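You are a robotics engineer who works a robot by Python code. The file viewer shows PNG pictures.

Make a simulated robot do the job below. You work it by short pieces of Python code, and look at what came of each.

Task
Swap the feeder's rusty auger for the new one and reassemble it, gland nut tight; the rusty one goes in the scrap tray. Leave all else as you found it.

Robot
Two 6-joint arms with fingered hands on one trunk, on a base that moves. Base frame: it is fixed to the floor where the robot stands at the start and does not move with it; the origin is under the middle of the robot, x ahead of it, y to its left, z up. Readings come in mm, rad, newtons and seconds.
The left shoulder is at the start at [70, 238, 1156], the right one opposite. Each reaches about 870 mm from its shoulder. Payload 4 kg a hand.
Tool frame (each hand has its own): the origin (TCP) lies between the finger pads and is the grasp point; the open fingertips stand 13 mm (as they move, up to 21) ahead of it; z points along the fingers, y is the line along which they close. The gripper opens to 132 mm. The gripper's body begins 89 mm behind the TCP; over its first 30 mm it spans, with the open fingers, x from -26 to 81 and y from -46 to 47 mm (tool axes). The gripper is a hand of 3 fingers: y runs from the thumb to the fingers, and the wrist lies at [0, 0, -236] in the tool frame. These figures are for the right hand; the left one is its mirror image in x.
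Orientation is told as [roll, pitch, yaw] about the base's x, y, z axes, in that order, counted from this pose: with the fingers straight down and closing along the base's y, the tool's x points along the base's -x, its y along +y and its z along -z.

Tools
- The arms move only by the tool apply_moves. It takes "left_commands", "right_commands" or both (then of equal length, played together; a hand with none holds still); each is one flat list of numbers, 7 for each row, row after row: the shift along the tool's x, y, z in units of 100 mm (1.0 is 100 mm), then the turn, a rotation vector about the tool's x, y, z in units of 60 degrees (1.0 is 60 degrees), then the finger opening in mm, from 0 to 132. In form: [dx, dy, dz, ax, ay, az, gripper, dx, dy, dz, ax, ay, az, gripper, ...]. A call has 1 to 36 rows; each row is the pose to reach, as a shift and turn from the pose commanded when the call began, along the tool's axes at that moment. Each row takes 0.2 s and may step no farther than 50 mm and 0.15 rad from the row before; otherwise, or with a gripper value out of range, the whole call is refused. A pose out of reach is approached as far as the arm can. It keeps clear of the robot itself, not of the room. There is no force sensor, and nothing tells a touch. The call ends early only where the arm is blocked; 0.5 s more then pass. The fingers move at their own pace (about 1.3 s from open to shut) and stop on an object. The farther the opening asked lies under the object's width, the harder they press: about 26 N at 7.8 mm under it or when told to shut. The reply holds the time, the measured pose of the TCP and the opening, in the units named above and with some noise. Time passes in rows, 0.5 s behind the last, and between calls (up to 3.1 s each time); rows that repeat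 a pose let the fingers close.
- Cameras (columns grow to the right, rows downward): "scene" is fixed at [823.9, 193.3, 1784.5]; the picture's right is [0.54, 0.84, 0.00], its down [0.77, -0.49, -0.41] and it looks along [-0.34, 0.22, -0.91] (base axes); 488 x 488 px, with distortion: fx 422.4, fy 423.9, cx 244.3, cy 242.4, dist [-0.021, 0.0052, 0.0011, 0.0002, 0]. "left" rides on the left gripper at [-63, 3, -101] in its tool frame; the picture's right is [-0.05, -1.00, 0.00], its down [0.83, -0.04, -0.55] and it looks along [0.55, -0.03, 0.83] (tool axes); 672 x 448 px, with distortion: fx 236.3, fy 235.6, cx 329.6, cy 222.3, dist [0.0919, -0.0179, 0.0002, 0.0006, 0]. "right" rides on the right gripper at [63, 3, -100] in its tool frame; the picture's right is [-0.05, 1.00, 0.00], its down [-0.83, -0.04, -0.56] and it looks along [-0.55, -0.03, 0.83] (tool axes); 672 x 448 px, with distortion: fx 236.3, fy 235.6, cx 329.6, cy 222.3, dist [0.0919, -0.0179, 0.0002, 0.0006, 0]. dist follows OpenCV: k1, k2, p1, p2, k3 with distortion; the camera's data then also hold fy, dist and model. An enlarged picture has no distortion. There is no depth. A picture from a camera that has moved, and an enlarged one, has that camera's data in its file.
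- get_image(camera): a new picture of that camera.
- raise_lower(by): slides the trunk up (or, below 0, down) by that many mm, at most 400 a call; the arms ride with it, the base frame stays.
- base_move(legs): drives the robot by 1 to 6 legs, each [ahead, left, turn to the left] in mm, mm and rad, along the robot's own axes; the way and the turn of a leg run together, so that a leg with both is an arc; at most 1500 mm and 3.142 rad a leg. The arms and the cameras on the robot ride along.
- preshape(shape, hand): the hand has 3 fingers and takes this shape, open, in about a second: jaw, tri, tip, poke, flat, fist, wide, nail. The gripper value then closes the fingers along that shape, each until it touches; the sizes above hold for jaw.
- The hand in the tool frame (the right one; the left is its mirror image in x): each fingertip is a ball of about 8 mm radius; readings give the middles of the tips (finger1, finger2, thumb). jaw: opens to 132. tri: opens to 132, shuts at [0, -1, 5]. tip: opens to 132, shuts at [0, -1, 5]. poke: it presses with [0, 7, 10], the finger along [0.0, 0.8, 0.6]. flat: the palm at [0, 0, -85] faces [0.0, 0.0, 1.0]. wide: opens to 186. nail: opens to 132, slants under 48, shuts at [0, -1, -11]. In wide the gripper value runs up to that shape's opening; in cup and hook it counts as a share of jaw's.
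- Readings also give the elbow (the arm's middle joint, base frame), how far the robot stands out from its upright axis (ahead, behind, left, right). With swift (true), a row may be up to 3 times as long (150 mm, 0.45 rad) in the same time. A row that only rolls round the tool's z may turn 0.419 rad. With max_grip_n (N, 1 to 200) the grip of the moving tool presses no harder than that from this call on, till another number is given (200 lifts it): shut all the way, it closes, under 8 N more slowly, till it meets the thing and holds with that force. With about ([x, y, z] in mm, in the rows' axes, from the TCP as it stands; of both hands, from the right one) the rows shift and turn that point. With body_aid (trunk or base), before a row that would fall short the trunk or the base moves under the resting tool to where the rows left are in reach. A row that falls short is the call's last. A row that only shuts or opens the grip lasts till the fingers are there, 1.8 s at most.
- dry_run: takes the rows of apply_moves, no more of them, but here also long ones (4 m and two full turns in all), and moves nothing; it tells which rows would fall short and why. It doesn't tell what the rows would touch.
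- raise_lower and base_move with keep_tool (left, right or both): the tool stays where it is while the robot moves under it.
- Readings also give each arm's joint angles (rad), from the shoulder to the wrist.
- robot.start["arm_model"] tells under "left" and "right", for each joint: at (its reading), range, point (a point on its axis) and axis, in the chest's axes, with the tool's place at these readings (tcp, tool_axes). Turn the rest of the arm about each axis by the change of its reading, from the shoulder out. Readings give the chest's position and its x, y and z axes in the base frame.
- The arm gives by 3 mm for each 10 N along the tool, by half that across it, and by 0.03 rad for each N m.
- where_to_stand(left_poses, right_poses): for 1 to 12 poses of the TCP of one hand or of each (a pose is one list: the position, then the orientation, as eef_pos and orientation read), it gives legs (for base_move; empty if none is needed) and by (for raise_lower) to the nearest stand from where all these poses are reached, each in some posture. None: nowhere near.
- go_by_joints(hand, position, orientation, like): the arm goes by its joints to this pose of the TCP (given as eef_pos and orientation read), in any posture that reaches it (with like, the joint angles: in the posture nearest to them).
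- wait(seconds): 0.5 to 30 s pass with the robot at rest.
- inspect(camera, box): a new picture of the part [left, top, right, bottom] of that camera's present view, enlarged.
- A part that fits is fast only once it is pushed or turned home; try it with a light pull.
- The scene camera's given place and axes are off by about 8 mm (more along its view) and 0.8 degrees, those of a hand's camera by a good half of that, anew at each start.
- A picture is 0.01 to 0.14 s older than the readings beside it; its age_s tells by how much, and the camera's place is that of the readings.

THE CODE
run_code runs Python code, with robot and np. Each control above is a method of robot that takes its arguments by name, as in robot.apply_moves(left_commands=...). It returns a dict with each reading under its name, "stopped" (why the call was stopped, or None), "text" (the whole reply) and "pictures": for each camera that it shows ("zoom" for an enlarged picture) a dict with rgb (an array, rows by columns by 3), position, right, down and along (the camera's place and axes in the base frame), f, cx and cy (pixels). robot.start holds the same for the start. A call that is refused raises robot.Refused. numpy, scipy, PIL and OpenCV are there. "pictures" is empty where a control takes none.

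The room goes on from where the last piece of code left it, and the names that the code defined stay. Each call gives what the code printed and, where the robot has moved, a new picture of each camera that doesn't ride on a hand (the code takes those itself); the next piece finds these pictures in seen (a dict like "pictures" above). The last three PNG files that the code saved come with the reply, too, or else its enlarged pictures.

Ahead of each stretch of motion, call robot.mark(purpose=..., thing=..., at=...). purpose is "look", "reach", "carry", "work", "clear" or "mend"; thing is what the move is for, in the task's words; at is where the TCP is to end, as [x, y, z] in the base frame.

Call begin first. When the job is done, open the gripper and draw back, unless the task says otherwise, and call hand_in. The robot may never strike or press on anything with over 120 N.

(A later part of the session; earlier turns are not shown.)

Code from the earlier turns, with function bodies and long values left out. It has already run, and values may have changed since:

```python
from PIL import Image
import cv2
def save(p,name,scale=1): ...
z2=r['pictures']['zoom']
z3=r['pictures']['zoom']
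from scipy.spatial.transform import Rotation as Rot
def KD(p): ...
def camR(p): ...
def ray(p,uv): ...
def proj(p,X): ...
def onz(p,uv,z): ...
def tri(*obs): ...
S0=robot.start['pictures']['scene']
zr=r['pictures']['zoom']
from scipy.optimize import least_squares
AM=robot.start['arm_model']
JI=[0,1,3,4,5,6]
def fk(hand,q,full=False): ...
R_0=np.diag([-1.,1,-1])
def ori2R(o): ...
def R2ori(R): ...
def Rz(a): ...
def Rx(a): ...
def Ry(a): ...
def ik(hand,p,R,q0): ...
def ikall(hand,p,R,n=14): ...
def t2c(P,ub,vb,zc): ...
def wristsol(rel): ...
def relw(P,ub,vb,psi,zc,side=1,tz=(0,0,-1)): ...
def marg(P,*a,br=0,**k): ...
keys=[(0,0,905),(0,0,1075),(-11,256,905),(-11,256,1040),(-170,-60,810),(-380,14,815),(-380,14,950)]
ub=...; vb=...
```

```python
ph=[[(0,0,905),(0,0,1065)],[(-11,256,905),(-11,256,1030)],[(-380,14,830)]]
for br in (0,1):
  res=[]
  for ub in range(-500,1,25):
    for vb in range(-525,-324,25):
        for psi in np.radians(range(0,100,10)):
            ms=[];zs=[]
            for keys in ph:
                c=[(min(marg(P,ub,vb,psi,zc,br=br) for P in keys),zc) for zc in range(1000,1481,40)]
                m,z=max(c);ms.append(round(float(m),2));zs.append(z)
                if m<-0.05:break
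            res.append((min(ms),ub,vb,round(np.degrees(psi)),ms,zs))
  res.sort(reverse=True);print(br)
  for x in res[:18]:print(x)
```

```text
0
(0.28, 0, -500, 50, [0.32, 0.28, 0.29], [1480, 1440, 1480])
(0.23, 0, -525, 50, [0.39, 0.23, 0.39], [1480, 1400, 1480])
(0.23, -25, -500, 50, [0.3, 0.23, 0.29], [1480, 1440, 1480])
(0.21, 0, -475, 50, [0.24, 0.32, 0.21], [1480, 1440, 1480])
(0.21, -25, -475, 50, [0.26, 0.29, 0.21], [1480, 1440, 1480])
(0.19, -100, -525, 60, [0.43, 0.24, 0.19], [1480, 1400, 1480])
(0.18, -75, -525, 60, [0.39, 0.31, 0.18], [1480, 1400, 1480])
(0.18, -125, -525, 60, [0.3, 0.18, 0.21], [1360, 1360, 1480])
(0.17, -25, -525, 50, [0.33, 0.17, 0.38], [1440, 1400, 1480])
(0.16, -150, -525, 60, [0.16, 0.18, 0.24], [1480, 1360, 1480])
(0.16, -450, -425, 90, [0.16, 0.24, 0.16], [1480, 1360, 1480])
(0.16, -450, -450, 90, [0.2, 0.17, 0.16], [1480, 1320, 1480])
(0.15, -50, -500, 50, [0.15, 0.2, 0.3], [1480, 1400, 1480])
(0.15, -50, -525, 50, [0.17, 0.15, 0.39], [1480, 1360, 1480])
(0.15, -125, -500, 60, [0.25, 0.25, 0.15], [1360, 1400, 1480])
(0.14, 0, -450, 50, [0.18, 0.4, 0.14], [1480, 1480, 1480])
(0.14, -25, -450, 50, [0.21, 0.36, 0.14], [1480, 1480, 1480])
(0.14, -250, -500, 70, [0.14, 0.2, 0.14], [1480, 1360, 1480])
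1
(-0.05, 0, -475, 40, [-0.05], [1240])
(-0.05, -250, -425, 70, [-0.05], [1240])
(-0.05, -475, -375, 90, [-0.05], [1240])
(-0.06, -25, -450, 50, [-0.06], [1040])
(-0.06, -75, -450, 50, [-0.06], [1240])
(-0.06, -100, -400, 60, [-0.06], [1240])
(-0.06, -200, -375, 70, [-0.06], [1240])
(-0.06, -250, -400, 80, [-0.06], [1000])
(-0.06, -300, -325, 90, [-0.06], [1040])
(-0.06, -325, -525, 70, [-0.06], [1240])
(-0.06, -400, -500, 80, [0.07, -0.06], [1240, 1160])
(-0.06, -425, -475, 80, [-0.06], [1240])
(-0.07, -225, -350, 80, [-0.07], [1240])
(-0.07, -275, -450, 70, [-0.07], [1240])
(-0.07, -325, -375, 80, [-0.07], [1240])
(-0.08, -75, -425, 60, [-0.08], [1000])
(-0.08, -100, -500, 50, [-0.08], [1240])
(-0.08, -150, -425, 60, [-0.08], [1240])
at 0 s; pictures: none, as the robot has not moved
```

```python
for ub,vb in [(-125,-525),(-125,-550),(-110,-540)]:
  for psi in (-5,-10,-15,-20,-25,-30):
    print(ub,vb,psi,[np.array(wristsol(relw((0,0,z),ub,vb,np.radians(psi),1485,side=-1))[0]).round(2) for z in (1010,1080,1150)])
for ub,vb,psi in [(-125,-525,60),(-110,-540,58),(-110,-525,58),(-110,-525,55)]:
  print(ub,vb,psi)
  for P,zc in [((0,0,905),1485),((0,0,1000),1485),((0,0,1100),1485),((-11,256,905),1370),((-11,256,1050),1370),((0,0,1070),1370),((0,0,905),1370),((-380,14,815),1485),((-380,14,815),1400),((-150,-80,810),1485),((-100,-120,810),1485),((-200,-50,810),1485)]:
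    s=wristsol(relw(P,ub,vb,np.radians(psi),zc)); print('  ',P,zc,np.array(s[0]).round(2) if s else None)
print(robot.where_to_stand(right_poses=[[770,517,1015,0,0,1.68]])['text'][:600])
```

```text
-125 -525 -5 [array([ 0.19,  0.33, -0.18,  1.49,  1.82]), array([-0.01,  0.39, -0.2 ,  1.63,  2.02]), array([-0.2 ,  0.48, -0.22,  1.72,  2.2 ])]
-125 -525 -10 [array([ 0.15,  0.27, -0.07,  1.58,  1.86]), array([-0.05,  0.34, -0.08,  1.72,  2.06]), array([-0.25,  0.44, -0.08,  1.81,  2.25])]
-125 -525 -15 [array([0.13, 0.21, 0.06, 1.67, 1.88]), array([-0.08,  0.28,  0.07,  1.81,  2.09]), array([-0.28,  0.39,  0.08,  1.9 ,  2.29])]
-125 -525 -20 [array([0.13, 0.14, 0.2 , 1.74, 1.88]), array([-0.07,  0.21,  0.24,  1.88,  2.08]), array([-0.27,  0.32,  0.27,  1.98,  2.28])]
-125 -525 -25 [array([0.16, 0.04, 0.37, 1.81, 1.84]), array([-0.02,  0.11,  0.44,  1.96,  2.03]), array([-0.19,  0.22,  0.51,  2.05,  2.2 ])]
-125 -525 -30 [array([ 0.25, -0.07,  0.56,  1.88,  1.76]), array([ 0.12, -0.02,  0.69,  2.02,  1.89]), array([0.01, 0.08, 0.83, 2.12, 2.  ])]
-125 -550 -5 [array([ 0.22,  0.41, -0.16,  1.37,  1.79]), array([ 0.03,  0.46, -0.18,  1.52,  1.98]), array([-0.16,  0.55, -0.19,  1.61,  2.16])]
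-125 -550 -10 [array([ 0.18,  0.35, -0.05,  1.47,  1.82]), array([-0.02,  0.41, -0.05,  1.62,  2.03]), array([-0.21,  0.51, -0.06,  1.71,  2.21])]
-125 -550 -15 [array([0.16, 0.29, 0.07, 1.56, 1.85]), array([-0.05,  0.35,  0.09,  1.71,  2.05]), array([-0.24,  0.45,  0.09,  1.8 ,  2.25])]
-125 -550 -20 [array([0.15, 0.21, 0.21, 1.65, 1.86]), array([-0.05,  0.27,  0.25,  1.79,  2.06]), array([-0.24,  0.38,  0.28,  1.88,  2.25])]
-125 -550 -25 [array([0.18, 0.12, 0.37, 1.72, 1.83]), array([-0.01,  0.18,  0.44,  1.86,  2.01]), array([-0.18,  0.29,  0.49,  1.96,  2.19])]
-125 -550 -30 [array([0.25, 0.  , 0.55, 1.79, 1.76]), array([0.11, 0.05, 0.66, 1.93, 1.9 ]), array([-0.02,  0.15,  0.77,  2.02,  2.03])]
-110 -540 -5 [array([ 0.2 ,  0.39, -0.2 ,  1.4 ,  1.79]), array([ 0.02,  0.44, -0.23,  1.55,  1.99]), array([-0.16,  0.53, -0.25,  1.64,  2.17])]
-110 -540 -10 [array([ 0.18,  0.33, -0.09,  1.5 ,  1.83]), array([-0.02,  0.39, -0.11,  1.64,  2.03]), array([-0.21,  0.49, -0.12,  1.74,  2.22])]
-110 -540 -15 [array([0.15, 0.27, 0.03, 1.59, 1.86]), array([-0.06,  0.33,  0.03,  1.73,  2.06]), array([-0.25,  0.44,  0.03,  1.82,  2.26])]
-110 -540 -20 [array([0.14, 0.2 , 0.16, 1.67, 1.87]), array([-0.07,  0.26,  0.19,  1.81,  2.07]), array([-0.26,  0.37,  0.21,  1.91,  2.27])]
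-110 -540 -25 [array([0.16, 0.11, 0.32, 1.75, 1.85]), array([-0.04,  0.18,  0.37,  1.89,  2.04]), array([-0.22,  0.29,  0.42,  1.98,  2.23])]
-110 -540 -30 [array([0.22, 0.  , 0.49, 1.82, 1.79]), array([0.06, 0.06, 0.6 , 1.96, 1.95]), array([-0.08,  0.16,  0.69,  2.05,  2.09])]
-125 -525 60
   (0, 0, 905) 1485 [ 0.54 -0.14  0.48  1.61  1.47]
   (0, 0, 1000) 1485 [ 0.35 -0.16  0.67  1.89  1.66]
   (0, 0, 1100) 1485 [ 0.26 -0.13  0.96  2.09  1.74]
   (-11, 256, 905) 1370 [0.31 0.58 0.73 0.76 1.5 ]
   (-11, 256, 1050) 1370 [0.16 0.61 0.89 1.09 1.84]
   (0, 0, 1070) 1370 [ 0.3  -0.05  1.26  2.18  1.71]
   (0, 0, 905) 1370 [ 0.32 -0.16  0.72  1.94  1.68]
   (-380, 14, 815) 1485 [ 0.31 -0.84  0.87  1.18  0.55]
   (-380, 14, 815) 1400 [-0.31 -1.46  1.41  1.53  0.11]
   (-150, -80, 810) 1485 [ 0.59 -0.56  0.49  1.6   1.03]
   (-100, -120, 810) 1485 [ 0.65 -0.5   0.32  1.64  1.14]
   (-200, -50, 810) 1485 [ 0.51 -0.64  0.63  1.54  0.91]
-110 -540 58
   (0, 0, 905) 1485 [ 0.54 -0.11  0.48  1.57  1.47]
   (0, 0, 1000) 1485 [ 0.35 -0.13  0.67  1.85  1.66]
   (0, 0, 1100) 1485 [ 0.25 -0.1   0.94  2.05  1.76]
   (-11, 256, 905) 1370 [0.13 0.72 0.7  0.58 1.45]
   (-11, 256, 1050) 1370 [0.17 0.71 0.83 0.98 1.83]
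   (0, 0, 1070) 1370 [ 0.24 -0.    1.2   2.14  1.76]
   (0, 0, 905) 1370 [ 0.32 -0.13  0.72  1.9   1.69]
   (-380, 14, 815) 1485 [ 0.39 -0.76  0.87  1.1   0.6 ]
   (-380, 14, 815) 1400 [-0.22 -1.37  1.38  1.46  0.21]
   (-150, -80, 810) 1485 [ 0.61 -0.54  0.52  1.57  1.03]
   (-100, -120, 810) 1485 [ 0.67 -0.48  0.35  1.62  1.14]
   (-200, -50, 810) 1485 [ 0.55 -0.6   0.65  1.5   0.91]
-110 -525 58
   (0, 0, 905) 1485 [ 0.53 -0.14  0.46  1.62  1.48]
   (0, 0, 1000) 1485 [ 0.34 -0.16  0.65  1.89  1.67]
   (0, 0, 1100) 1485 [ 0.23 -0.11  0.92  2.09  1.77]
   (-11, 256, 905) 1370 [0.3  0.6  0.71 0.75 1.5 ]
   (-11, 256, 1050) 1370 [0.15 0.63 0.86 1.09 1.85]
   (0, 0, 1070) 1370 [ 0.23 -0.02  1.2   2.19  1.77]
   (0, 0, 905) 1370 [ 0.31 -0.16  0.7   1.94  1.7 ]
   (-380, 14, 815) 1485 [ 0.34 -0.81  0.87  1.15  0.57]
   (-380, 14, 815) 1400 [-0.28 -1.43  1.4   1.51  0.14]
   (-150, -80, 810) 1485 [ 0.59 -0.56  0.49  1.6   1.03]
   (-100, -120, 810) 1485 [ 0.65 -0.5   0.32  1.65  1.14]
   (-200, -50, 810) 1485 [ 0.52 -0.63  0.63  1.53  0.91]
-110 -525 55
   (0, 0, 905) 1485 [ 0.49 -0.07  0.39  1.58  1.51]
   (0, 0, 1000) 1485 [ 0.26 -0.08  0.53  1.86  1.74]
   (0, 0, 1100) 1485 [0.07 0.   0.71 2.06 1.94]
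   (-11, 256, 905) 1370 [0.22 0.7  0.63 0.67 1.49]
   (-11, 256, 1050) 1370 [0.14 0.73 0.75 1.03 1.87]
   (0, 0, 1070) 1370 [-0.06  0.15  0.86  2.15  2.07]
   (0, 0, 905) 1370 [ 0.22 -0.07  0.56  1.91  1.79]
   (-380, 14, 815) 1485 [ 0.4  -0.75  0.87  1.17  0.63]
   (-380, 14, 815) 1400 [-0.19 -1.34  1.41  1.52  0.23]
   (-150, -80, 810) 1485 [ 0.65 -0.5   0.45  1.59  1.08]
   (-100, -120, 810) 1485 [ 0.67 -0.45  0.27  1.63  1.17]
   (-200, -50, 810) 1485 [ 0.59 -0.56  0.59  1.52  0.97]
legs: [[225.0, 75.0, 0.0], [0.0, 0.0, 1.571]]
by: 0.0
at 0 s; pictures: scene
```

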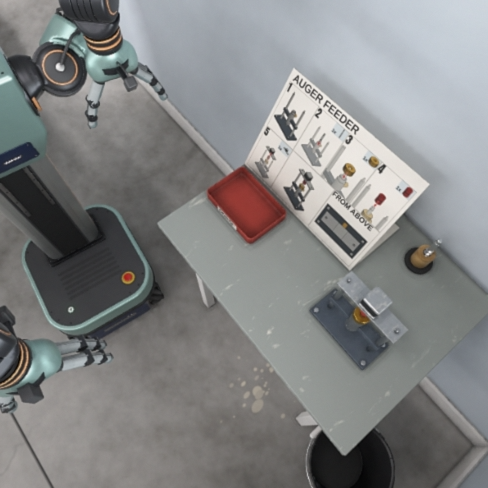

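```python
YAW=np.radians(6.4); F=np.array([770,517.,0])
U=np.array([np.cos(YAW),np.sin(YAW),0]);V=np.array([-np.sin(YAW),np.cos(YAW),0]);Z=np.array([0,0,1.])
def W(u,v,z): return F+u*U+v*V+z*Z
def tochest(P,R,B,head,zc):
    Q=Rz(head).T; return Q@(P-np.array([B[0],B[1],zc])),Q@R
B=W(-125,-525,0);print(B)
RB=Rz(YAW+np.pi/2)@Ry(-np.radians(30))@R_0
print(RB)
for psi in (5,0,-5,-10):
  for P in (W(0,0,1015),W(0,0,1085),W(0,-60,1120)):
    print(psi,[q for q in ikall('right',*tochest(P,RB,B,YAW+np.pi/2-np.radians(psi),1480),n=10)])
for yaw in (0,90,180,270):
  for P in (W(0,0,915),W(0,0,1080)):
    print('left',yaw,[q for q in ikall('left',*tochest(P,Rz(YAW+np.pi/2+np.radians(yaw))@R_0,B,YAW+np.pi/2-np.radians(60),1480),n=10)])
```

```text
[704.3  -18.66   0.  ]
[[ 0.1  -0.99 -0.06]
 [-0.86 -0.11  0.5 ]
 [-0.5   0.   -0.87]]
5 []
5 []
5 []
0 []
0 []
0 []
-5 [array([-0.06, -0.31,  0.  ,  1.87,  2.82,  1.28,  1.56]), array([-0.06, -0.31,  0.  ,  1.87, -0.32, -1.28, -1.58])]
-5 [array([ 0.  , -0.39,  0.  ,  2.03,  2.76,  1.48,  1.48]), array([ 0.  , -0.39,  0.  ,  2.03, -0.38, -1.48, -1.66])]
-5 []
-10 [array([-0.1 , -0.19,  0.  ,  1.94, -0.25, -1.32, -1.47])]
-10 [array([-0.03, -0.25,  0.  ,  2.1 ,  2.85,  1.53,  1.6 ]), array([-0.03, -0.25,  0.  ,  2.1 , -0.3 , -1.53, -1.54])]
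-10 []
left 0 [array([-0.14,  0.5 ,  0.  ,  1.66, -2.64,  1.5 , -0.48]), array([-0.14,  0.5 ,  0.  ,  1.66,  0.5 , -1.5 ,  2.66])]
left 0 [array([-0.14,  0.9 ,  0.  ,  2.06, -2.23,  1.74, -0.14]), array([-0.86,  2.24,  0.  ,  2.06, -1.57,  0.54,  0.28]), array([-0.86,  2.24,  0.  ,  2.06,  1.57, -0.54, -2.86]), array([-0.14,  0.9 ,  0.  ,  2.06,  0.91, -1.74,  3.  ])]
left 90 [array([-0.14,  0.5 ,  0.  ,  1.66, -2.64,  1.5 ,  1.09]), array([-0.14,  0.5 ,  0.  ,  1.66,  0.5 , -1.5 , -2.05])]
left 90 [array([-0.14,  0.9 ,  0.  ,  2.06, -2.23,  1.74,  1.43]), array([-0.14,  0.9 ,  0.  ,  2.06,  0.91, -1.74, -1.71])]
left 180 [array([-0.14,  0.5 ,  0.  ,  1.66, -2.64,  1.5 ,  2.66]), array([-0.14,  0.5 ,  0.  ,  1.66,  0.5 , -1.5 , -0.48])]
left 180 [array([-0.13,  0.9 ,  0.  ,  2.06, -2.23,  1.74,  3.  ]), array([-0.86,  2.24,  0.  ,  2.06, -1.57,  0.54, -2.86]), array([-0.14,  0.9 ,  0.  ,  2.06,  0.91, -1.74, -0.14])]
left 270 [array([-0.14,  0.5 ,  0.  ,  1.66, -2.64,  1.5 , -2.05]), array([-0.14,  0.5 ,  0.  ,  1.66,  0.5 , -1.5 ,  1.09])]
left 270 [array([-0.14,  0.9 ,  0.  ,  2.06, -2.23,  1.74, -1.71]), array([-0.14,  0.9 ,  0.  ,  2.06,  0.91, -1.74,  1.43]), array([-0.86,  2.24,  0.  ,  2.06, -1.57,  0.54, -1.29])]
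at 0 s; pictures: none, as the robot has not moved
```

```python
RB=Rz(YAW+np.pi/2)@Ry(-np.radians(25))@R_0
HEAD_R=YAW+np.pi/2+np.radians(15)
for P in (W(0,0,1015),W(0,0,1085),W(0,-45,1105)):
    print([q for q in ikall('right',*tochest(P,RB,B,HEAD_R,1480),n=10)])
robot.mark(purpose='reach',thing='motor bridge of the feeder',at=list(W(0,-45,1105)))
r=robot.raise_lower(by=324); print(r['text'])
def arcleg(d,th):
    if abs(th)<1e-6: return [float(d[0]),float(d[1]),0.]
    M=np.array([[np.sin(th),-(1-np.cos(th))],[1-np.cos(th),np.sin(th)]])/th
    a=np.linalg.solve(M,d); return [float(a[0]),float(a[1]),float(th)]
legs=[[400.,0.,0.],arcleg(np.array([B[0]-400,B[1]]),HEAD_R)]
print(legs)
r=robot.base_move(legs=legs); print(r['text'])
```

```text
[array([-0.09, -0.04,  0.  ,  1.98, -0.14, -1.47, -1.34])]
[array([-0.01, -0.05,  0.  ,  2.13, -0.15, -1.69, -1.37])]
[array([-0.12, -0.15,  0.  ,  2.31, -0.25, -1.75, -1.46])]
time: 4.3
left_eef_pos: [211.3, 316.5, 1461.8]
left_orientation: [-0.002, 0.004, 0.001]
left_finger_gap: 132.1
left_shape: jaw
left_fingertips: [[-11.9, 74.2, 5.1], [11.6, 74.0, 4.8], [-0.4, -76.3, 4.0]]
left_joint angles: [0.791, 2.185, 0.0, 2.459, -0.618, 1.705, -0.876]
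left_elbow: [-41.6, 497.9, 1632.0]
right_eef_pos: [623.2, 2.4, 1460.0]
right_orientation: [-0.001, 0.002, -0.001]
right_finger_gap: 131.8
right_shape: jaw
right_fingertips: [[11.2, 74.1, 6.4], [-12.5, 74.2, 4.9], [-0.1, -75.2, 4.4]]
right_joint angles: [1.902, -0.384, 0.0, 0.086, 0.133, -1.963, -1.155]
right_elbow: [343.4, -118.2, 1606.9]
trunk travel left (down, up): [-926.0, 14.0]
robot x, y, heading: [5.3, 1.8, -0.006]
stands out: [672.0, 235.0, 582.0, 308.0]
chest position: [2.8, 1.0, 1478.9]
chest axes: [[1.0, 0.0, -0.0021], [0.0, 1.0, -0.0011], [0.0021, 0.0011, 1.0]]
[[400.0, 0.0, 0.0], [183.6560851436098, -308.2005927187165, 1.944296786721683]]
time: 11.8
left_eef_pos: [332.8, 60.6, 1460.2]
left_orientation: [-0.004, 0.002, 1.935]
left_finger_gap: 132.1
left_shape: jaw
left_fingertips: [[-11.9, 74.2, 5.1], [11.6, 74.0, 4.8], [-0.4, -76.3, 4.0]]
left_joint angles: [0.796, 2.18, 0.0, 2.459, -0.618, 1.71, -0.873]
left_elbow: [251.2, -237.5, 1631.8]
right_eef_pos: [477.5, 557.2, 1461.7]
right_orientation: [-0.004, 0.001, 1.939]
right_finger_gap: 131.8
right_shape: jaw
right_fingertips: [[11.2, 74.1, 6.4], [-12.5, 74.2, 4.9], [-0.1, -75.2, 4.4]]
right_joint angles: [1.902, -0.386, 0.0, 0.087, 0.133, -1.965, -1.154]
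right_elbow: [691.9, 338.2, 1605.6]
trunk travel left (down, up): [-926.0, 14.0]
robot x, y, heading: [702.9, -21.0, 1.934]
stands out: [671.0, 254.0, 585.0, 306.0]
chest position: [700.5, -21.9, 1480.5]
chest axes: [[-0.3577, 0.9338, -0.0016], [-0.9338, -0.3577, -0.0019], [-0.0024, 0.0008, 1.0]]
cut short: leg 2
at 12 s; pictures: scene
```

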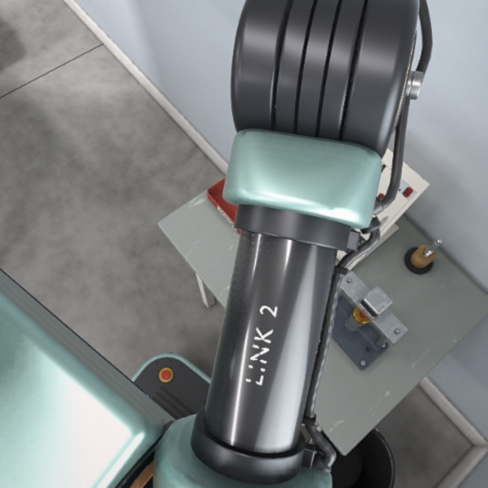

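```python
print(r['stopped'], [k for k in r.keys()], r.get('cut short'))
r=robot.get_image(camera='right'); R1=r['pictures']['right']; save(R1,'b.png',1.5); print(r['text'])
r=robot.get_image(camera='left'); L1=r['pictures']['left']; save(L1,'c.png',1.5)
```

```text
None ['stopped', 'text', 'time', 'left_eef_pos', 'left_orientation', 'left_finger_gap', 'left_shape', 'left_fingertips', 'left_joint angles', 'left_elbow', 'right_eef_pos', 'right_orientation', 'right_finger_gap', 'right_shape', 'right_fingertips', 'right_joint angles', 'right_elbow', 'trunk travel left (down, up)', 'robot x, y, heading', 'stands out', 'chest position', 'chest axes', 'cut short', 'pictures'] leg 2
taken
at 12 s; pictures: b.png, c.png
```

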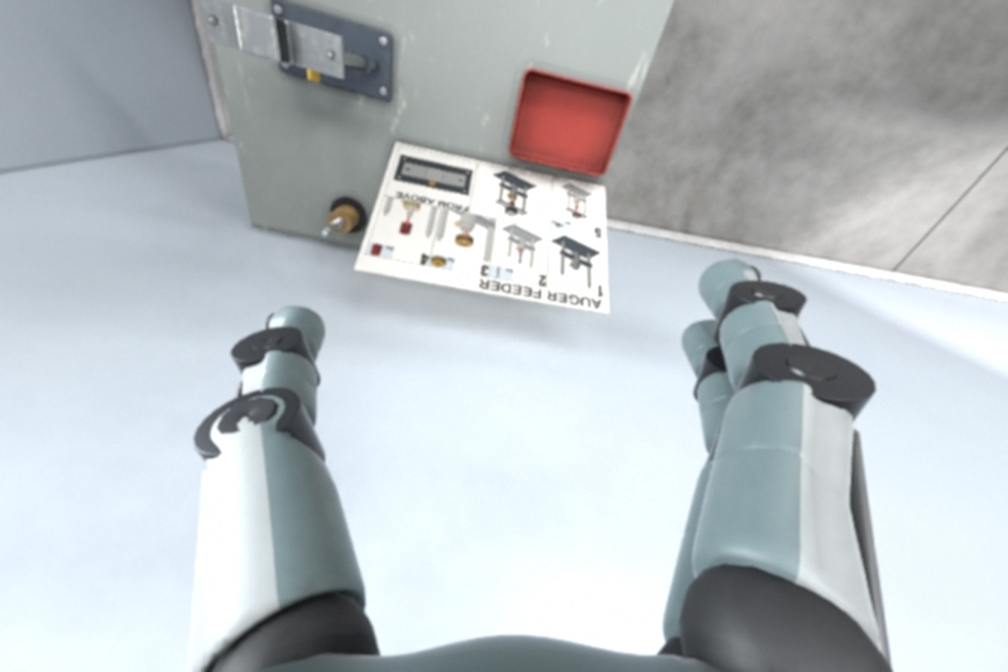

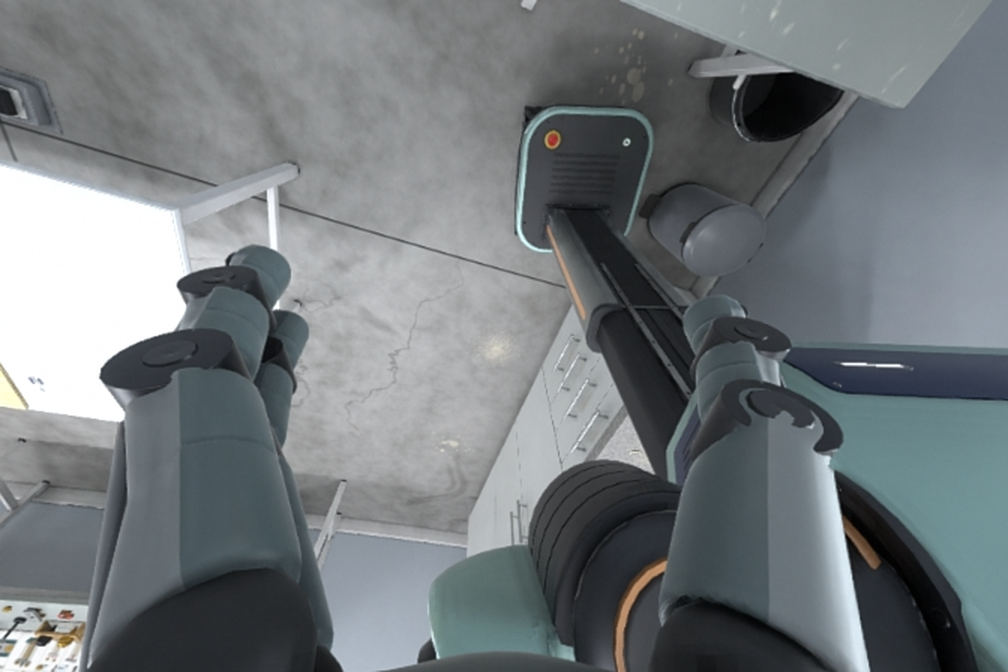

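```python
r=robot.inspect(camera='right',box=[125,0,275,100]); za=r['pictures']['zoom']; save(za,'a.png',1.5)
r=robot.inspect(camera='right',box=[175,110,287,185]); zb=r['pictures']['zoom']; save(zb,'b.png',1.5)
r=robot.inspect(camera='scene',box=[330,268,412,350]); zc_=r['pictures']['zoom']; save(zc_,'c.png',2)
```

```text
at 12 s; pictures: a.png, b.png, c.png
```

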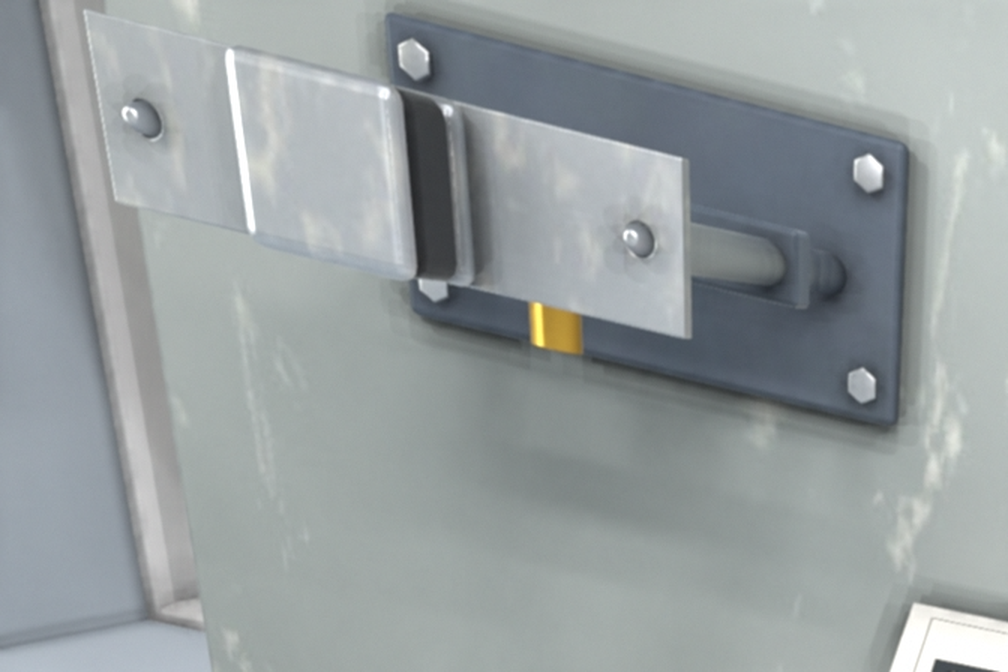

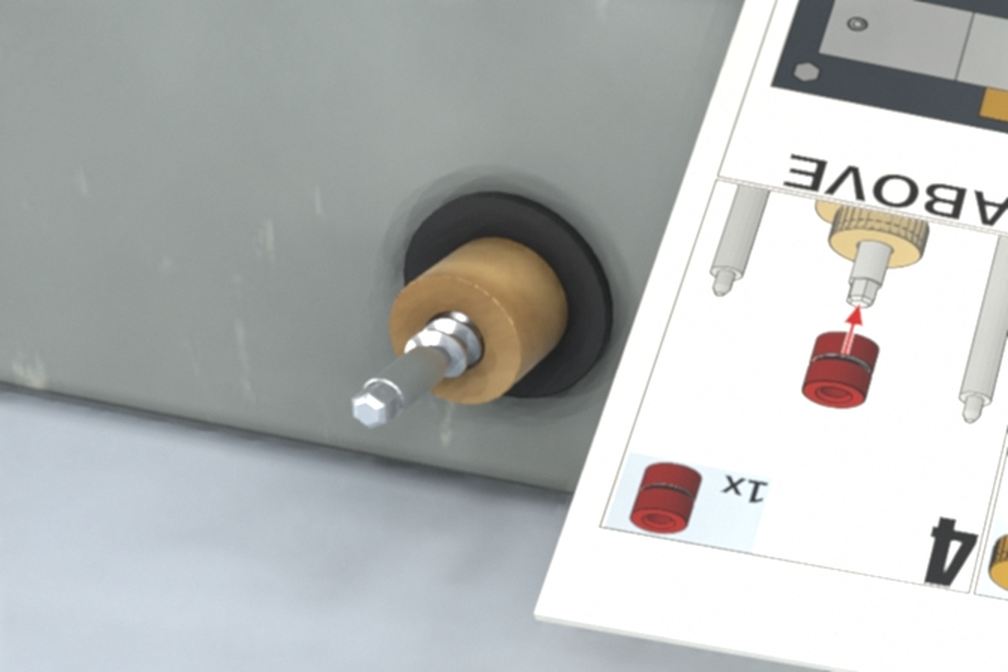

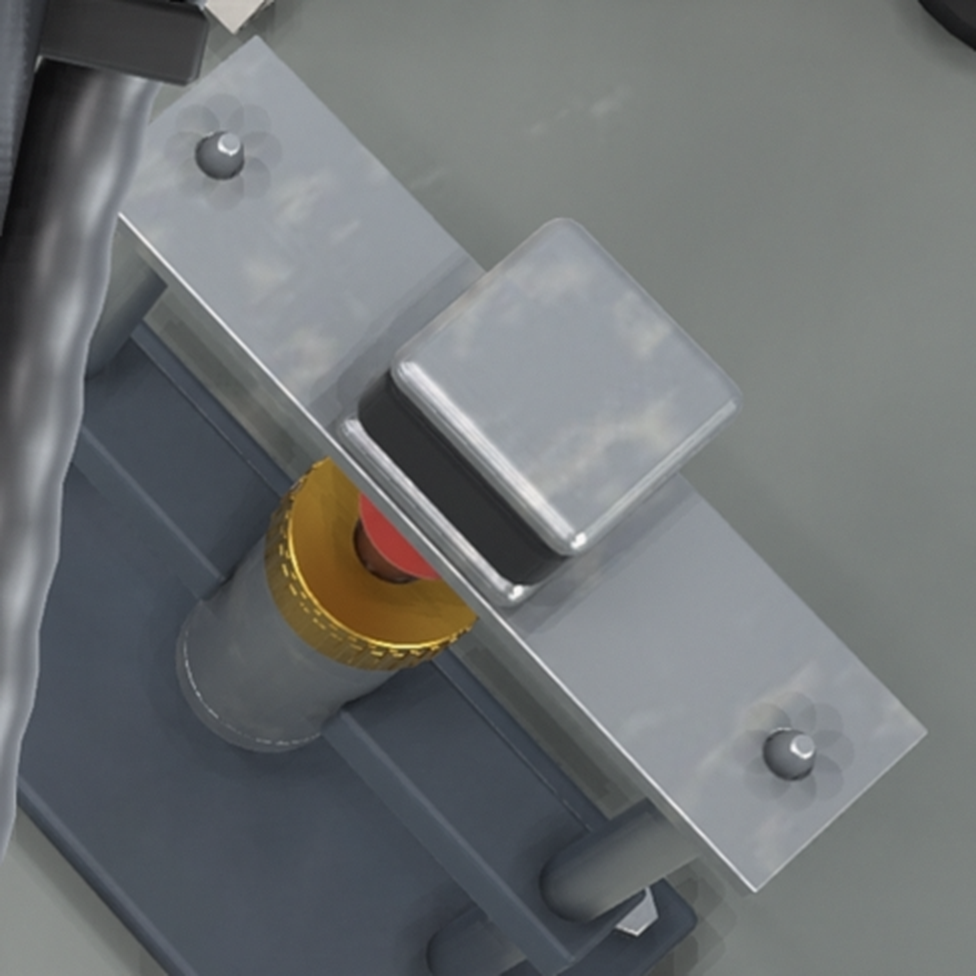

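```python
def T(X): d=np.array(X)-F; return np.array([d@U,d@V,d[2]])
def h(uv,s): return (uv[0]/s,uv[1]/s)
for n,a,b in [('pinL',(631,237),(229,144)),('pinR',(130,114),(801,745)),('plFR',(84,11),(755,889)),('plBR',(115,201),(928,733)),('plBL',(686,335),(257,36)),('mFL',(390,92),(403,371)),('mFR',(231,52),(575,545))]:
    X,e=tri((za,h(a,1.5)),(zc_,h(b,2)));print(n,X,T(X),e)
X,e=tri((zb,h((371,408),1.5)),(z3,(353,152)));print('newtop',X,T(X),e)
X,e=tri((zb,h((453,340),1.5)),(z3,(278,225)));print('standtop',X,T(X),e)
X,e=tri((R1,h((355,269),1.5)),(S0,h((858,369),2)));print('boardtopR',X,T(X),e)
X,e=tri((za,h((868,173),1.5)),(z2,(66,202)));print('boltFL',X,T(X),e)
X,e=tri((za,h((413,60),1.5)),(z2,(257,415)));print('boltFR',X,T(X),e)
print(tri((za,h((868,173),1.5)),(zr,h((784,171),1.5))),tri((za,h((413,60),1.5)),(zr,h((636,490),1.5))),tri((za,h((861,385),1.5)),(zr,h((961,144),1.5))))
```

```text
pinL [704.96 529.62 964.29] [-63.23  19.79 964.29] [4.84, 4.84]
pinR [837.55 543.85 966.86] [ 70.12  19.15 966.86] [5.27, 5.27]
plFR [851.7  524.83 959.91] [ 82.07  -1.32 959.91] [5.3, 5.3]
plBR [847.45 566.43 959.27] [ 82.48  40.49 959.27] [5.5, 5.5]
plBL [690.48 549.23 956.47] [-75.43  40.9  956.47] [4.61, 4.61]
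mFL [755.59 516.06 996.97] [-14.42   0.67 996.97] [4.72, 4.72]
mFR [793.08 520.11 999.77] [ 23.28   0.52 999.77] [4.84, 4.84]
newtop [729.93 803.27 886.4 ] [ -7.91 288.95 886.4 ] [6.59, 6.59]
standtop [730.4  804.   810.64] [ -7.36 289.62 810.64] [7.15, 7.15]
boardtopR [ 635.74  785.54 1020.17] [-103.49  281.83 1020.17] [6.84, 6.84]
boltFL [692.79 494.02 762.34] [-79.29 -14.23 762.34] [5.12, 5.12]
boltFR [854.64 512.23 765.24] [ 83.58 -14.17 765.24] [5.62, 5.62]
(array([699.02, 497.2 , 794.72]), [10.77, 10.77]) (array([856.37, 514.18, 794.35]), [10.46, 10.46]) (array([691.64, 562.54, 794.93]), [10.65, 10.65])
at 12 s; pictures: none, as the robot has not moved
```

```python
for i in range(4):
    r=robot.get_image(camera='right'); p=r['pictures']['right']; print(list(r.keys())[:6],p['position'],p['along'])
ST={}
def upd(r):
    for k,v in r.items():
        if k not in('pictures','text'): ST[k]=v
    return r
ST.update({'left_eef_pos':[332.8,60.6,1460.2],'left_orientation':[-0.004,0.002,1.935],'right_eef_pos':[477.5,557.2,1461.7],'right_orientation':[-0.004,0.001,1.939],'left_finger_gap':132,'right_finger_gap':132})
GR={'left':132.,'right':132.}
def pose(hand): return np.array(ST[hand+'_eef_pos'],float),ori2R(ST[hand+'_orientation'])
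def mkrows(P0,R0,seq):
    rows=[]
    for P,R,g in seq:
        rows+=list(R0.T@(P-P0)/100)+list(Rot.from_matrix(R0.T@R).as_rotvec()/np.radians(60))+[float(g)]
    return [float(x) for x in rows]
def ease(n):
    t=np.arange(1,n+1)/n
    return 0.35*t+0.65*(3*t*t-2*t**3)
def seg(P0,R0,g0,P1,R1,g1,step=40,rstep=0.13,nmin=1):
    rv=Rot.from_matrix(R0.T@R1).as_rotvec()
    n=max(nmin,int(np.ceil(1.33*max(np.linalg.norm(P1-P0)/step,np.linalg.norm(rv)/rstep))))
    return [(P0+(P1-P0)*s,R0@Rot.from_rotvec(rv*s).as_matrix(),g0+(g1-g0)*s) for s in ease(n)]
def brief(r,hand):
    P,R=pose(hand)
    print('t',r.get('time'),'stopped',r['stopped'],'|',hand,'T',T(P),'ori',np.degrees(ST[hand+'_orientation']),'gap',ST[hand+'_finger_gap'],'q',ST[hand+'_joint angles'],'zc',ST['chest position'][2])
    ex=[k for k in r if k not in robot.start and k!='pictures']
    for k in ex: print('  ',k,r[k])
P0,R0_=pose('right')
HOV=W(0,-45,1115)
sq=seg(P0,R0_,132,HOV,RB,80)
print(len(sq));print(robot.dry_run(right_commands=mkrows(P0,R0_,sq))['text'])
```

```text
['stopped', 'text', 'taken', 'pictures'] [ 496.   498.  1562.7] [-0.17  0.53 -0.83]
['stopped', 'text', 'taken', 'pictures'] [ 496.   498.  1562.7] [-0.17  0.53 -0.83]
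['stopped', 'text', 'taken', 'pictures'] [ 496.   498.  1562.7] [-0.17  0.53 -0.83]
['stopped', 'text', 'taken', 'pictures'] [ 496.   498.  1562.7] [-0.17  0.53 -0.83]
16
right hand would fall short: row 1, 2, 3, 4, 5, 6, 7, 8, 9, 10, 11, 12, 13, 14, 15, 16 (row 1: joint 2, 3 at its end (1 is at the shoulder); short by 12.0 mm and 0.017 rad; another posture of the arm reaches the last pose; with body_aid the robot looks for a place from which the rows are in reach)
right fingertips at the last pose, as now bent (base frame): [[705.0, 453.0, 1105.0], [702.0, 475.0, 1116.0], [852.0, 480.0, 1111.0]]
at 12 s; pictures: scene
```

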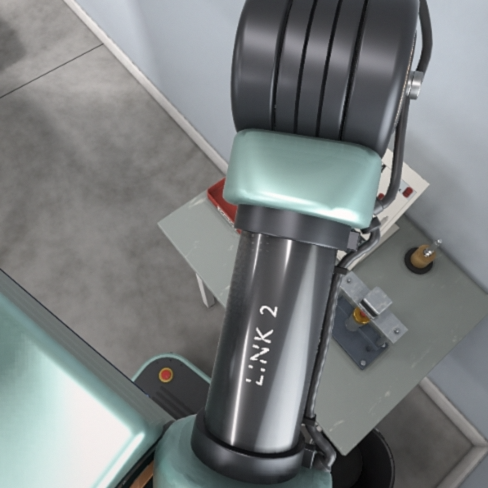

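```python
qs=ikall('right',*tochest(HOV,RB,[701,-21],1.936,1480),n=10);print(qs)
like=[q for q in qs if q[5]<0][0]
robot.mark(purpose='reach',thing='motor bridge of the feeder',at=list(HOV))
r=upd(robot.go_by_joints(hand='right',position=[float(x) for x in HOV],orientation=[float(x) for x in R2ori(RB)],like=[float(x) for x in like]));brief(r,'right')
def shot(cam): return robot.get_image(camera=cam)['pictures'][cam]
def zoom(cam,box): return robot.inspect(camera=cam,box=[int(round(b)) for b in box])['pictures']['zoom']
def savef(p,name,scale=1.5):
    im=Image.fromarray(np.asarray(p['rgb']).astype(np.uint8)).rotate(180)
    im.resize((int(im.width*scale),int(im.height*scale)),Image.LANCZOS).save(name)
R2=shot('right');save(R2,'a.png',1.5)
```

```text
[array([-0.09, -0.15,  0.  ,  2.32, -0.24, -1.79, -1.47])]
t 17.5 stopped None | right T [  -1.48  -45.52 1115.7 ] ori [  0.17 -24.69  96.49] gap 131.8 q [-0.086, -0.143, 0.0, 2.318, -0.232, -1.794, -1.464] zc 1481.2
at 17 s; pictures: scene, a.png
```

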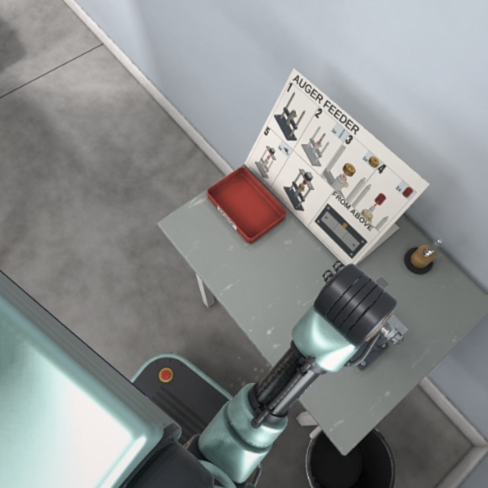

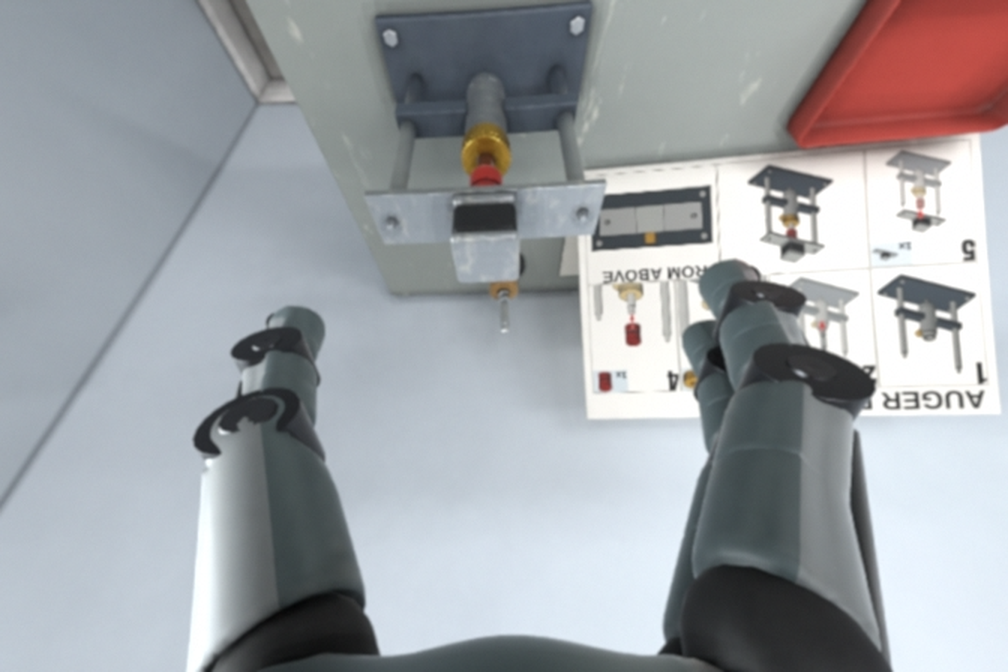

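```python
zd=zoom('right',[235,90,415,210]);save(zd,'a.png',1.5)
ze=zoom('right',[235,0,415,120]);save(ze,'b.png',1.5)
zf=zoom('right',[280,155,392,230]);save(zf,'c.png',1.5)
```

```text
at 17 s; pictures: a.png, b.png, c.png
```

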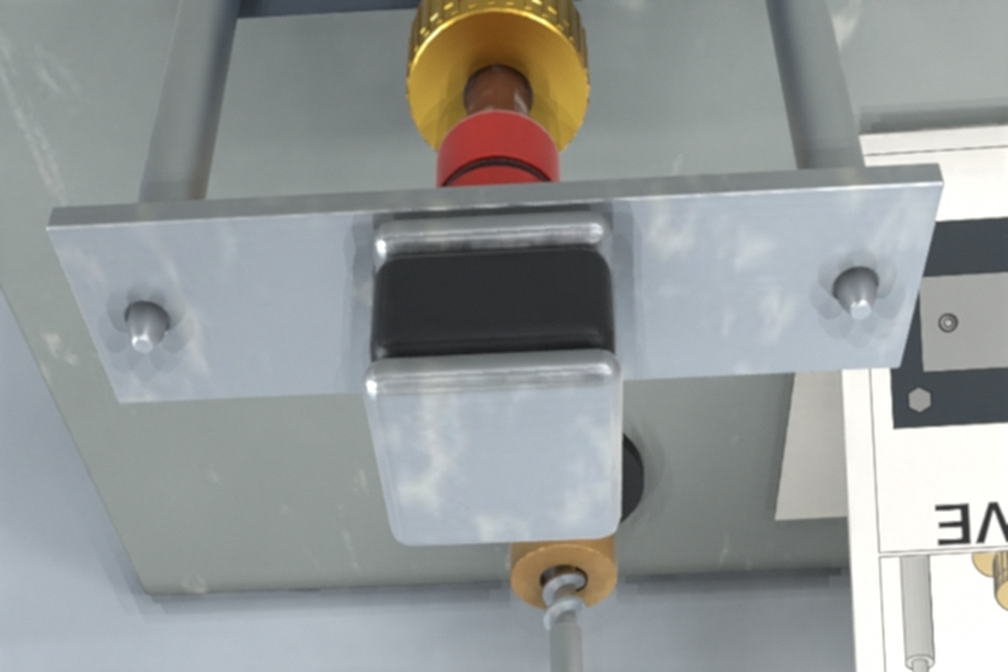

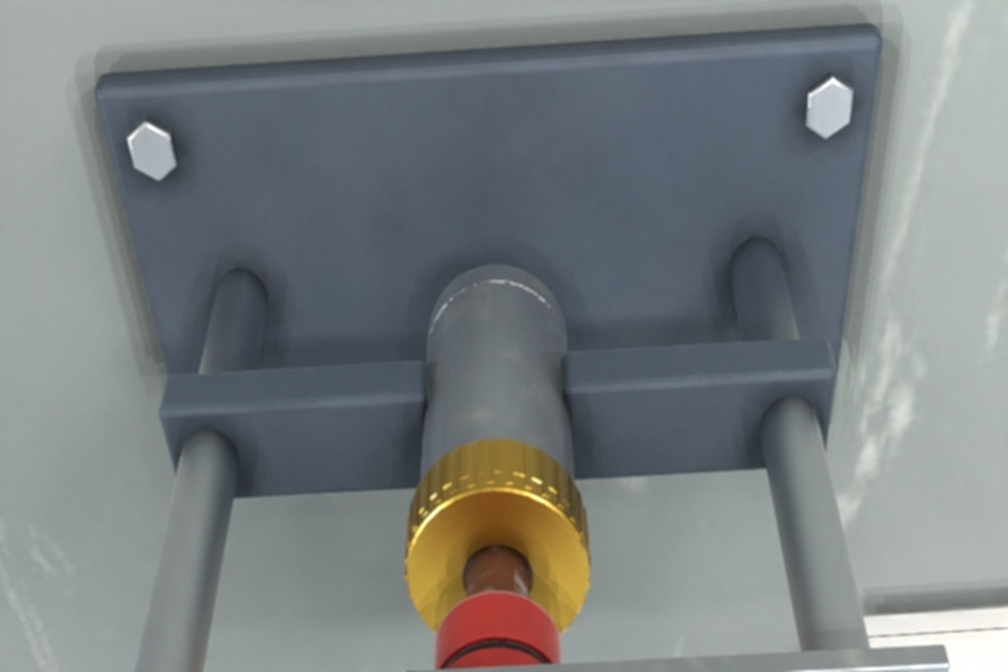

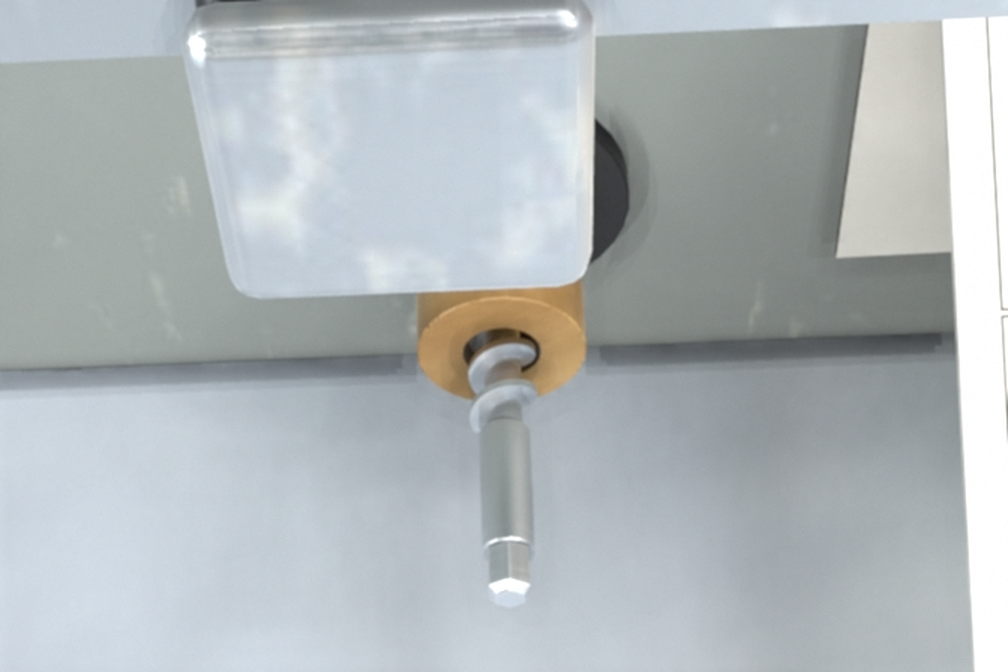

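```python
s=1.5
for n,a,b in [('pinL',(631,237),(861,311)),('pinR',(130,114),(143,346)),('plFR',(84,11),(47,226)),('plBR',(115,201),(119,402)),('plBL',(686,335),(900,367)),('plFL',(684,158),(944,182))]:
    X,e=tri((za,h(a,s)),(zd,h(b,s)));print(n,T(X),e)
for n,a,b in [('bFL',(868,173),(829,107)),('bFR',(413,60),(151,152))]:
    X,e=tri((za,h(a,s)),(ze,h(b,s)));print(n,T(X),e)
for n,a,b in [('bFL',(784,171),(829,107)),('bFR',(636,490),(151,152))]:
    X,e=tri((zr,h(a,s)),(ze,h(b,s)));print(n,'start view',T(X),e)
for n,a,b in [('pinL',(229,144),(861,311)),('pinR',(801,745),(143,346))]:
    X,e=tri((zc_,h(a,2)),(zd,h(b,s)));print(n,'scene',T(X),e)
X,e=tri((zb,h((371,408),s)),(zf,h((509,598),s)));print('newtop',T(X),e)
X,e=tri((zb,h((453,340),s)),(zf,h((502,348),s)));print('standtop',T(X),e)
```

```text
pinL [-64.38  25.13 986.28] [3.75, 3.75]
pinR [ 66.21  23.53 988.39] [4.07, 4.07]
plFR [ 78.47   3.58 980.04] [3.78, 3.78]
plBR [ 78.22  44.24 980.84] [3.83, 3.83]
plBL [-76.53  45.41 979.69] [3.9, 3.9]
plFL [-76.53   4.73 978.08] [3.81, 3.81]
bFL [-79.7   -7.49 787.72] [3.22, 3.22]
bFR [ 80.65  -7.54 789.23] [3.96, 3.96]
bFL start view [-69.57 -15.91 805.35] [6.36, 6.36]
bFR start view [ 86.56 -14.34 802.12] [7.07, 7.07]
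pinL scene [ -55.42   -6.99 1023.7 ] [5.16, 5.16]
pinR scene [  60.57   -5.73 1021.28] [3.99, 3.99]
newtop [ -9.32 286.51 912.49] [4.66, 4.66]
standtop [ -9.04 287.98 836.72] [3.18, 3.18]
at 17 s; pictures: none, as the robot has not moved
```

```python
# generic bundle adjustment: model points are functions of params
PAR=dict(cu=(0,50),cv=(10,50),yaw=(0,0.1),zb=(810,60),bx=(78,20),by=(32,20),px=(64,20),zpin=(1000,80),zpl=(992,80),hl=(77,20),hw=(21,10),th=(5,5),
         nu=(-9,50),nv=(270,80),nz=(920,80),sz=(850,80))
def model(p):
    Q=Rz(YAW+p['yaw']);c=W(p['cu'],p['cv'],0);M={}
    for a,sx in (('L',-1),('R',1)):
        M['pin'+a]=c+Q@[sx*p['px'],0,p['zpin']]
        for b,sy in (('F',-1),('B',1)):
            M['b'+b+a]=c+Q@[sx*p['bx'],sy*p['by'],p['zb']]
            M['pl'+b+a]=c+Q@[sx*p['hl'],sy*p['hw'],p['zpl']]
            M['pu'+b+a]=c+Q@[sx*p['hl'],sy*p['hw'],p['zpl']-p['th']]
    M['newtop']=W(p['nu'],p['nv'],p['nz']);M['standtop']=W(p['nu'],p['nv'],p['sz'])
    return M
OBS=[] # (view,cam,stand,pic,name,uv,sigma_px)
def add(view,cam,stand,pic,s,sig=1.0,**pts):
    for n,uv in pts.items(): OBS.append((view,cam,stand,pic,n,(uv[0]/s-(0.5-0.5/s),uv[1]/s-(0.5-0.5/s)),sig))
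add('S','scene',None,zc_,2,pinL=(229,144),pinR=(801,745),plFR=(755,889),plBR=(928,733),plBL=(257,36))
add('S','scene',None,z2,1,bFL=(66,202),bFR=(257,415),plFL=(151,95))
add('S','scene',None,z3,1,2,newtop=(353,152),standtop=(278,225))
add('R0','right',0,zr,1.5,bFL=(784,171),bFR=(636,490),bBL=(961,144))
add('R1','right',1,za,1.5,pinL=(631,237),pinR=(130,114),plFR=(84,11),plBR=(115,201),plBL=(686,335),plFL=(684,158),bFL=(868,173),bFR=(413,60),bBL=(861,385))
add('R1','right',1,zb,1.5,2,newtop=(371,408),standtop=(453,340))
add('R2','right',1,zd,1.5,pinL=(861,311),pinR=(143,346),plFR=(47,226),plBR=(119,402),plBL=(900,367),plFL=(944,182),puFL=(938,164),puFR=(52,208))
add('R2','right',1,ze,1.5,bFL=(829,107),bFR=(151,152))
add('R2','right',1,zf,1.5,2,newtop=(509,598),standtop=(502,348))
def corr(pic,ce,ve=np.zeros(6),se=np.zeros(3)):
    # ce: mount error in camera axes (t, rotvec); ve: reading noise; se: stand error (x,y,yaw about feeder)
    Rc=camR(pic).T; t=np.array(pic['position'],float)+Rc@ce[:3]+ve[:3]
    Rn=Rot.from_rotvec(ve[3:]).as_matrix()@Rc@Rot.from_rotvec(ce[3:]).as_matrix()
    Q=Rz(se[2]); t=F+Q@(t-F)+[se[0],se[1],0]; Rn=Q@Rn
    q=dict(pic);q['position']=t;q['right'],q['down'],q['along']=Rn.T;return q
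def solve(refstand=1,verbose=True):
    names=list(PAR);cams=sorted({o[1] for o in OBS});views=sorted({o[0] for o in OBS});stands=sorted({o[2] for o in OBS if o[2] not in(None,refstand)})
    mu=np.r_[[PAR[n][0] for n in names],np.zeros(6*len(cams)+6*len(views)+3*len(stands))]
    sg=[PAR[n][1] for n in names]
    for c in cams: sg+=[8,8,10,.014,.014,.014] if c=='scene' else [3,3,4,.006,.006,.006]
    for v in views: sg+=[1e-3]*3+[1e-6]*3 if v=='S' else [.6]*3+[.0015]*3
    for s_ in stands: sg+=[6,6,.008]
    sg=np.array(sg)
    def unpack(y):
        x=mu+sg*y;k=len(names);p=dict(zip(names,x[:k]))
        CE={c:x[k+6*i:k+6*i+6] for i,c in enumerate(cams)};k+=6*len(cams)
        VE={c:x[k+6*i:k+6*i+6] for i,c in enumerate(views)};k+=6*len(views)
        SE={c:x[k+3*i:k+3*i+3] for i,c in enumerate(stands)};return p,CE,VE,SE
    def f(y):
        p,CE,VE,SE=unpack(y);M=model(p);res=[];cache={}
        for v,c,s_,pic,n,uv,sig in OBS:
            if id(pic) not in cache: cache[id(pic)]=corr(pic,CE[c],VE[v],SE.get(s_,np.zeros(3)))
            res+=list((proj(cache[id(pic)],M[n])[0]-uv)/sig)
        return np.r_[res,y]
    so=least_squares(f,np.zeros(len(mu)),loss='soft_l1',f_scale=2,diff_step=None,max_nfev=40)
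    C=np.linalg.inv(so.jac.T@so.jac);sd=np.sqrt(np.diag(C))*sg
    p,CE,VE,SE=unpack(so.x)
    if verbose:
        print(' '.join('%s=%.3f(%.2f)'%(n,p[n],sd[i]) for i,n in enumerate(names)))
        k=len(names)
        for i,c in enumerate(cams): print(c,CE[c][:3],np.degrees(CE[c][3:]),'sd',sd[k+6*i:k+6*i+3],np.degrees(sd[k+6*i+3:k+6*i+6]))
        for c in SE: print('stand',c,SE[c][:2],np.degrees(SE[c][2]))
        for c in VE: print('view',c,VE[c][:3],np.degrees(VE[c][3:]))
        rr=so.fun[:2*len(OBS)].reshape(-1,2);print('rms',rr.std(),[(OBS[i][0],OBS[i][4],rr[i].round(1)) for i in range(len(OBS)) if np.abs(rr[i]).max()>2])
    return p,CE,VE,SE
MP,CE,VE,SE=solve()
```

```text
cu=6.775(2.70) cv=18.931(2.19) yaw=0.007(0.00) zb=792.599(3.06) bx=79.951(0.30) by=33.085(0.25) px=65.805(0.24) zpin=988.118(2.79) zpl=980.749(2.79) hl=77.685(0.26) hw=20.598(0.12) th=5.216(0.37) nu=-4.256(3.31) nv=283.309(2.28) nz=911.218(3.21) sz=836.477(3.36)
right [-1.88 -3.27 -5.62] [ 0.12 -0.08 -0.5 ] sd [2.46 2.19 2.86] [0.1  0.18 0.17]
scene [ 1.65 -5.53 -9.3 ] [-0.14  0.49 -0.44] sd [3.15 2.98 4.1 ] [0.13 0.17 0.24]
stand 0 [-1.18 -2.86] 0.16155711429490185
view R0 [-0.01 -0.03 -0.03] [-0.01 -0.01  0.01]
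view R1 [0.41 0.16 0.14] [-0.   -0.05 -0.02]
view R2 [-0.38 -0.15 -0.14] [-0.    0.02  0.05]
view S [-0.  0.  0.] [ 0. -0.  0.]
rms 0.5474007106689871 []
at 17 s; pictures: none, as the robot has not moved
```

```python
zt1=zoom('right',[140,185,252,260]);zt2=zoom('right',[435,160,570,250])
def draw(p,pts,name,scale=1.5,extra=None,flip=False):
    im=cv2.resize(np.asarray(p['rgb']).astype(np.uint8),None,fx=scale,fy=scale,interpolation=cv2.INTER_CUBIC)
    for grp,col in ([(pts,(0,255,0))]+(extra or [])):
        if len(grp)==0: continue
        for uv in proj(p,grp):
            if np.all(np.abs(uv)<5000): cv2.circle(im,tuple(int(round(x*16)) for x in (uv+0.5)*scale-0.5),20,col,-1,cv2.LINE_AA,4)
    if flip: im=im[::-1,::-1]
    Image.fromarray(im).save(name)
def ballring(p,C,rad,n=40):
    d=C-p['position'];D=np.linalg.norm(d);d/=D
    a=np.cross(d,[0.3,0.2,1]);a/=np.linalg.norm(a);b=np.cross(d,a)
    rr=rad*np.sqrt(1-rad*rad/D/D);c=C-d*rad*rad/D
    return [c+rr*(np.cos(t)*a+np.sin(t)*b) for t in np.linspace(0,2*np.pi,n,endpoint=False)]
P,R=pose('right');tips=[P+R@np.array(t) for t in ST['right_fingertips']];print(ST['right_fingertips'])
for z_,n in ((zt1,'a.png'),(zt2,'b.png')):
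    c=corr(z_,CE['right'])
    draw(c,sum([ballring(c,t,8) for t in tips],[]),n)
```

```text
[[11.2, 74.1, 6.4], [-12.5, 74.2, 4.9], [-0.1, -75.2, 4.4]]
at 17 s; pictures: a.png, b.png
```

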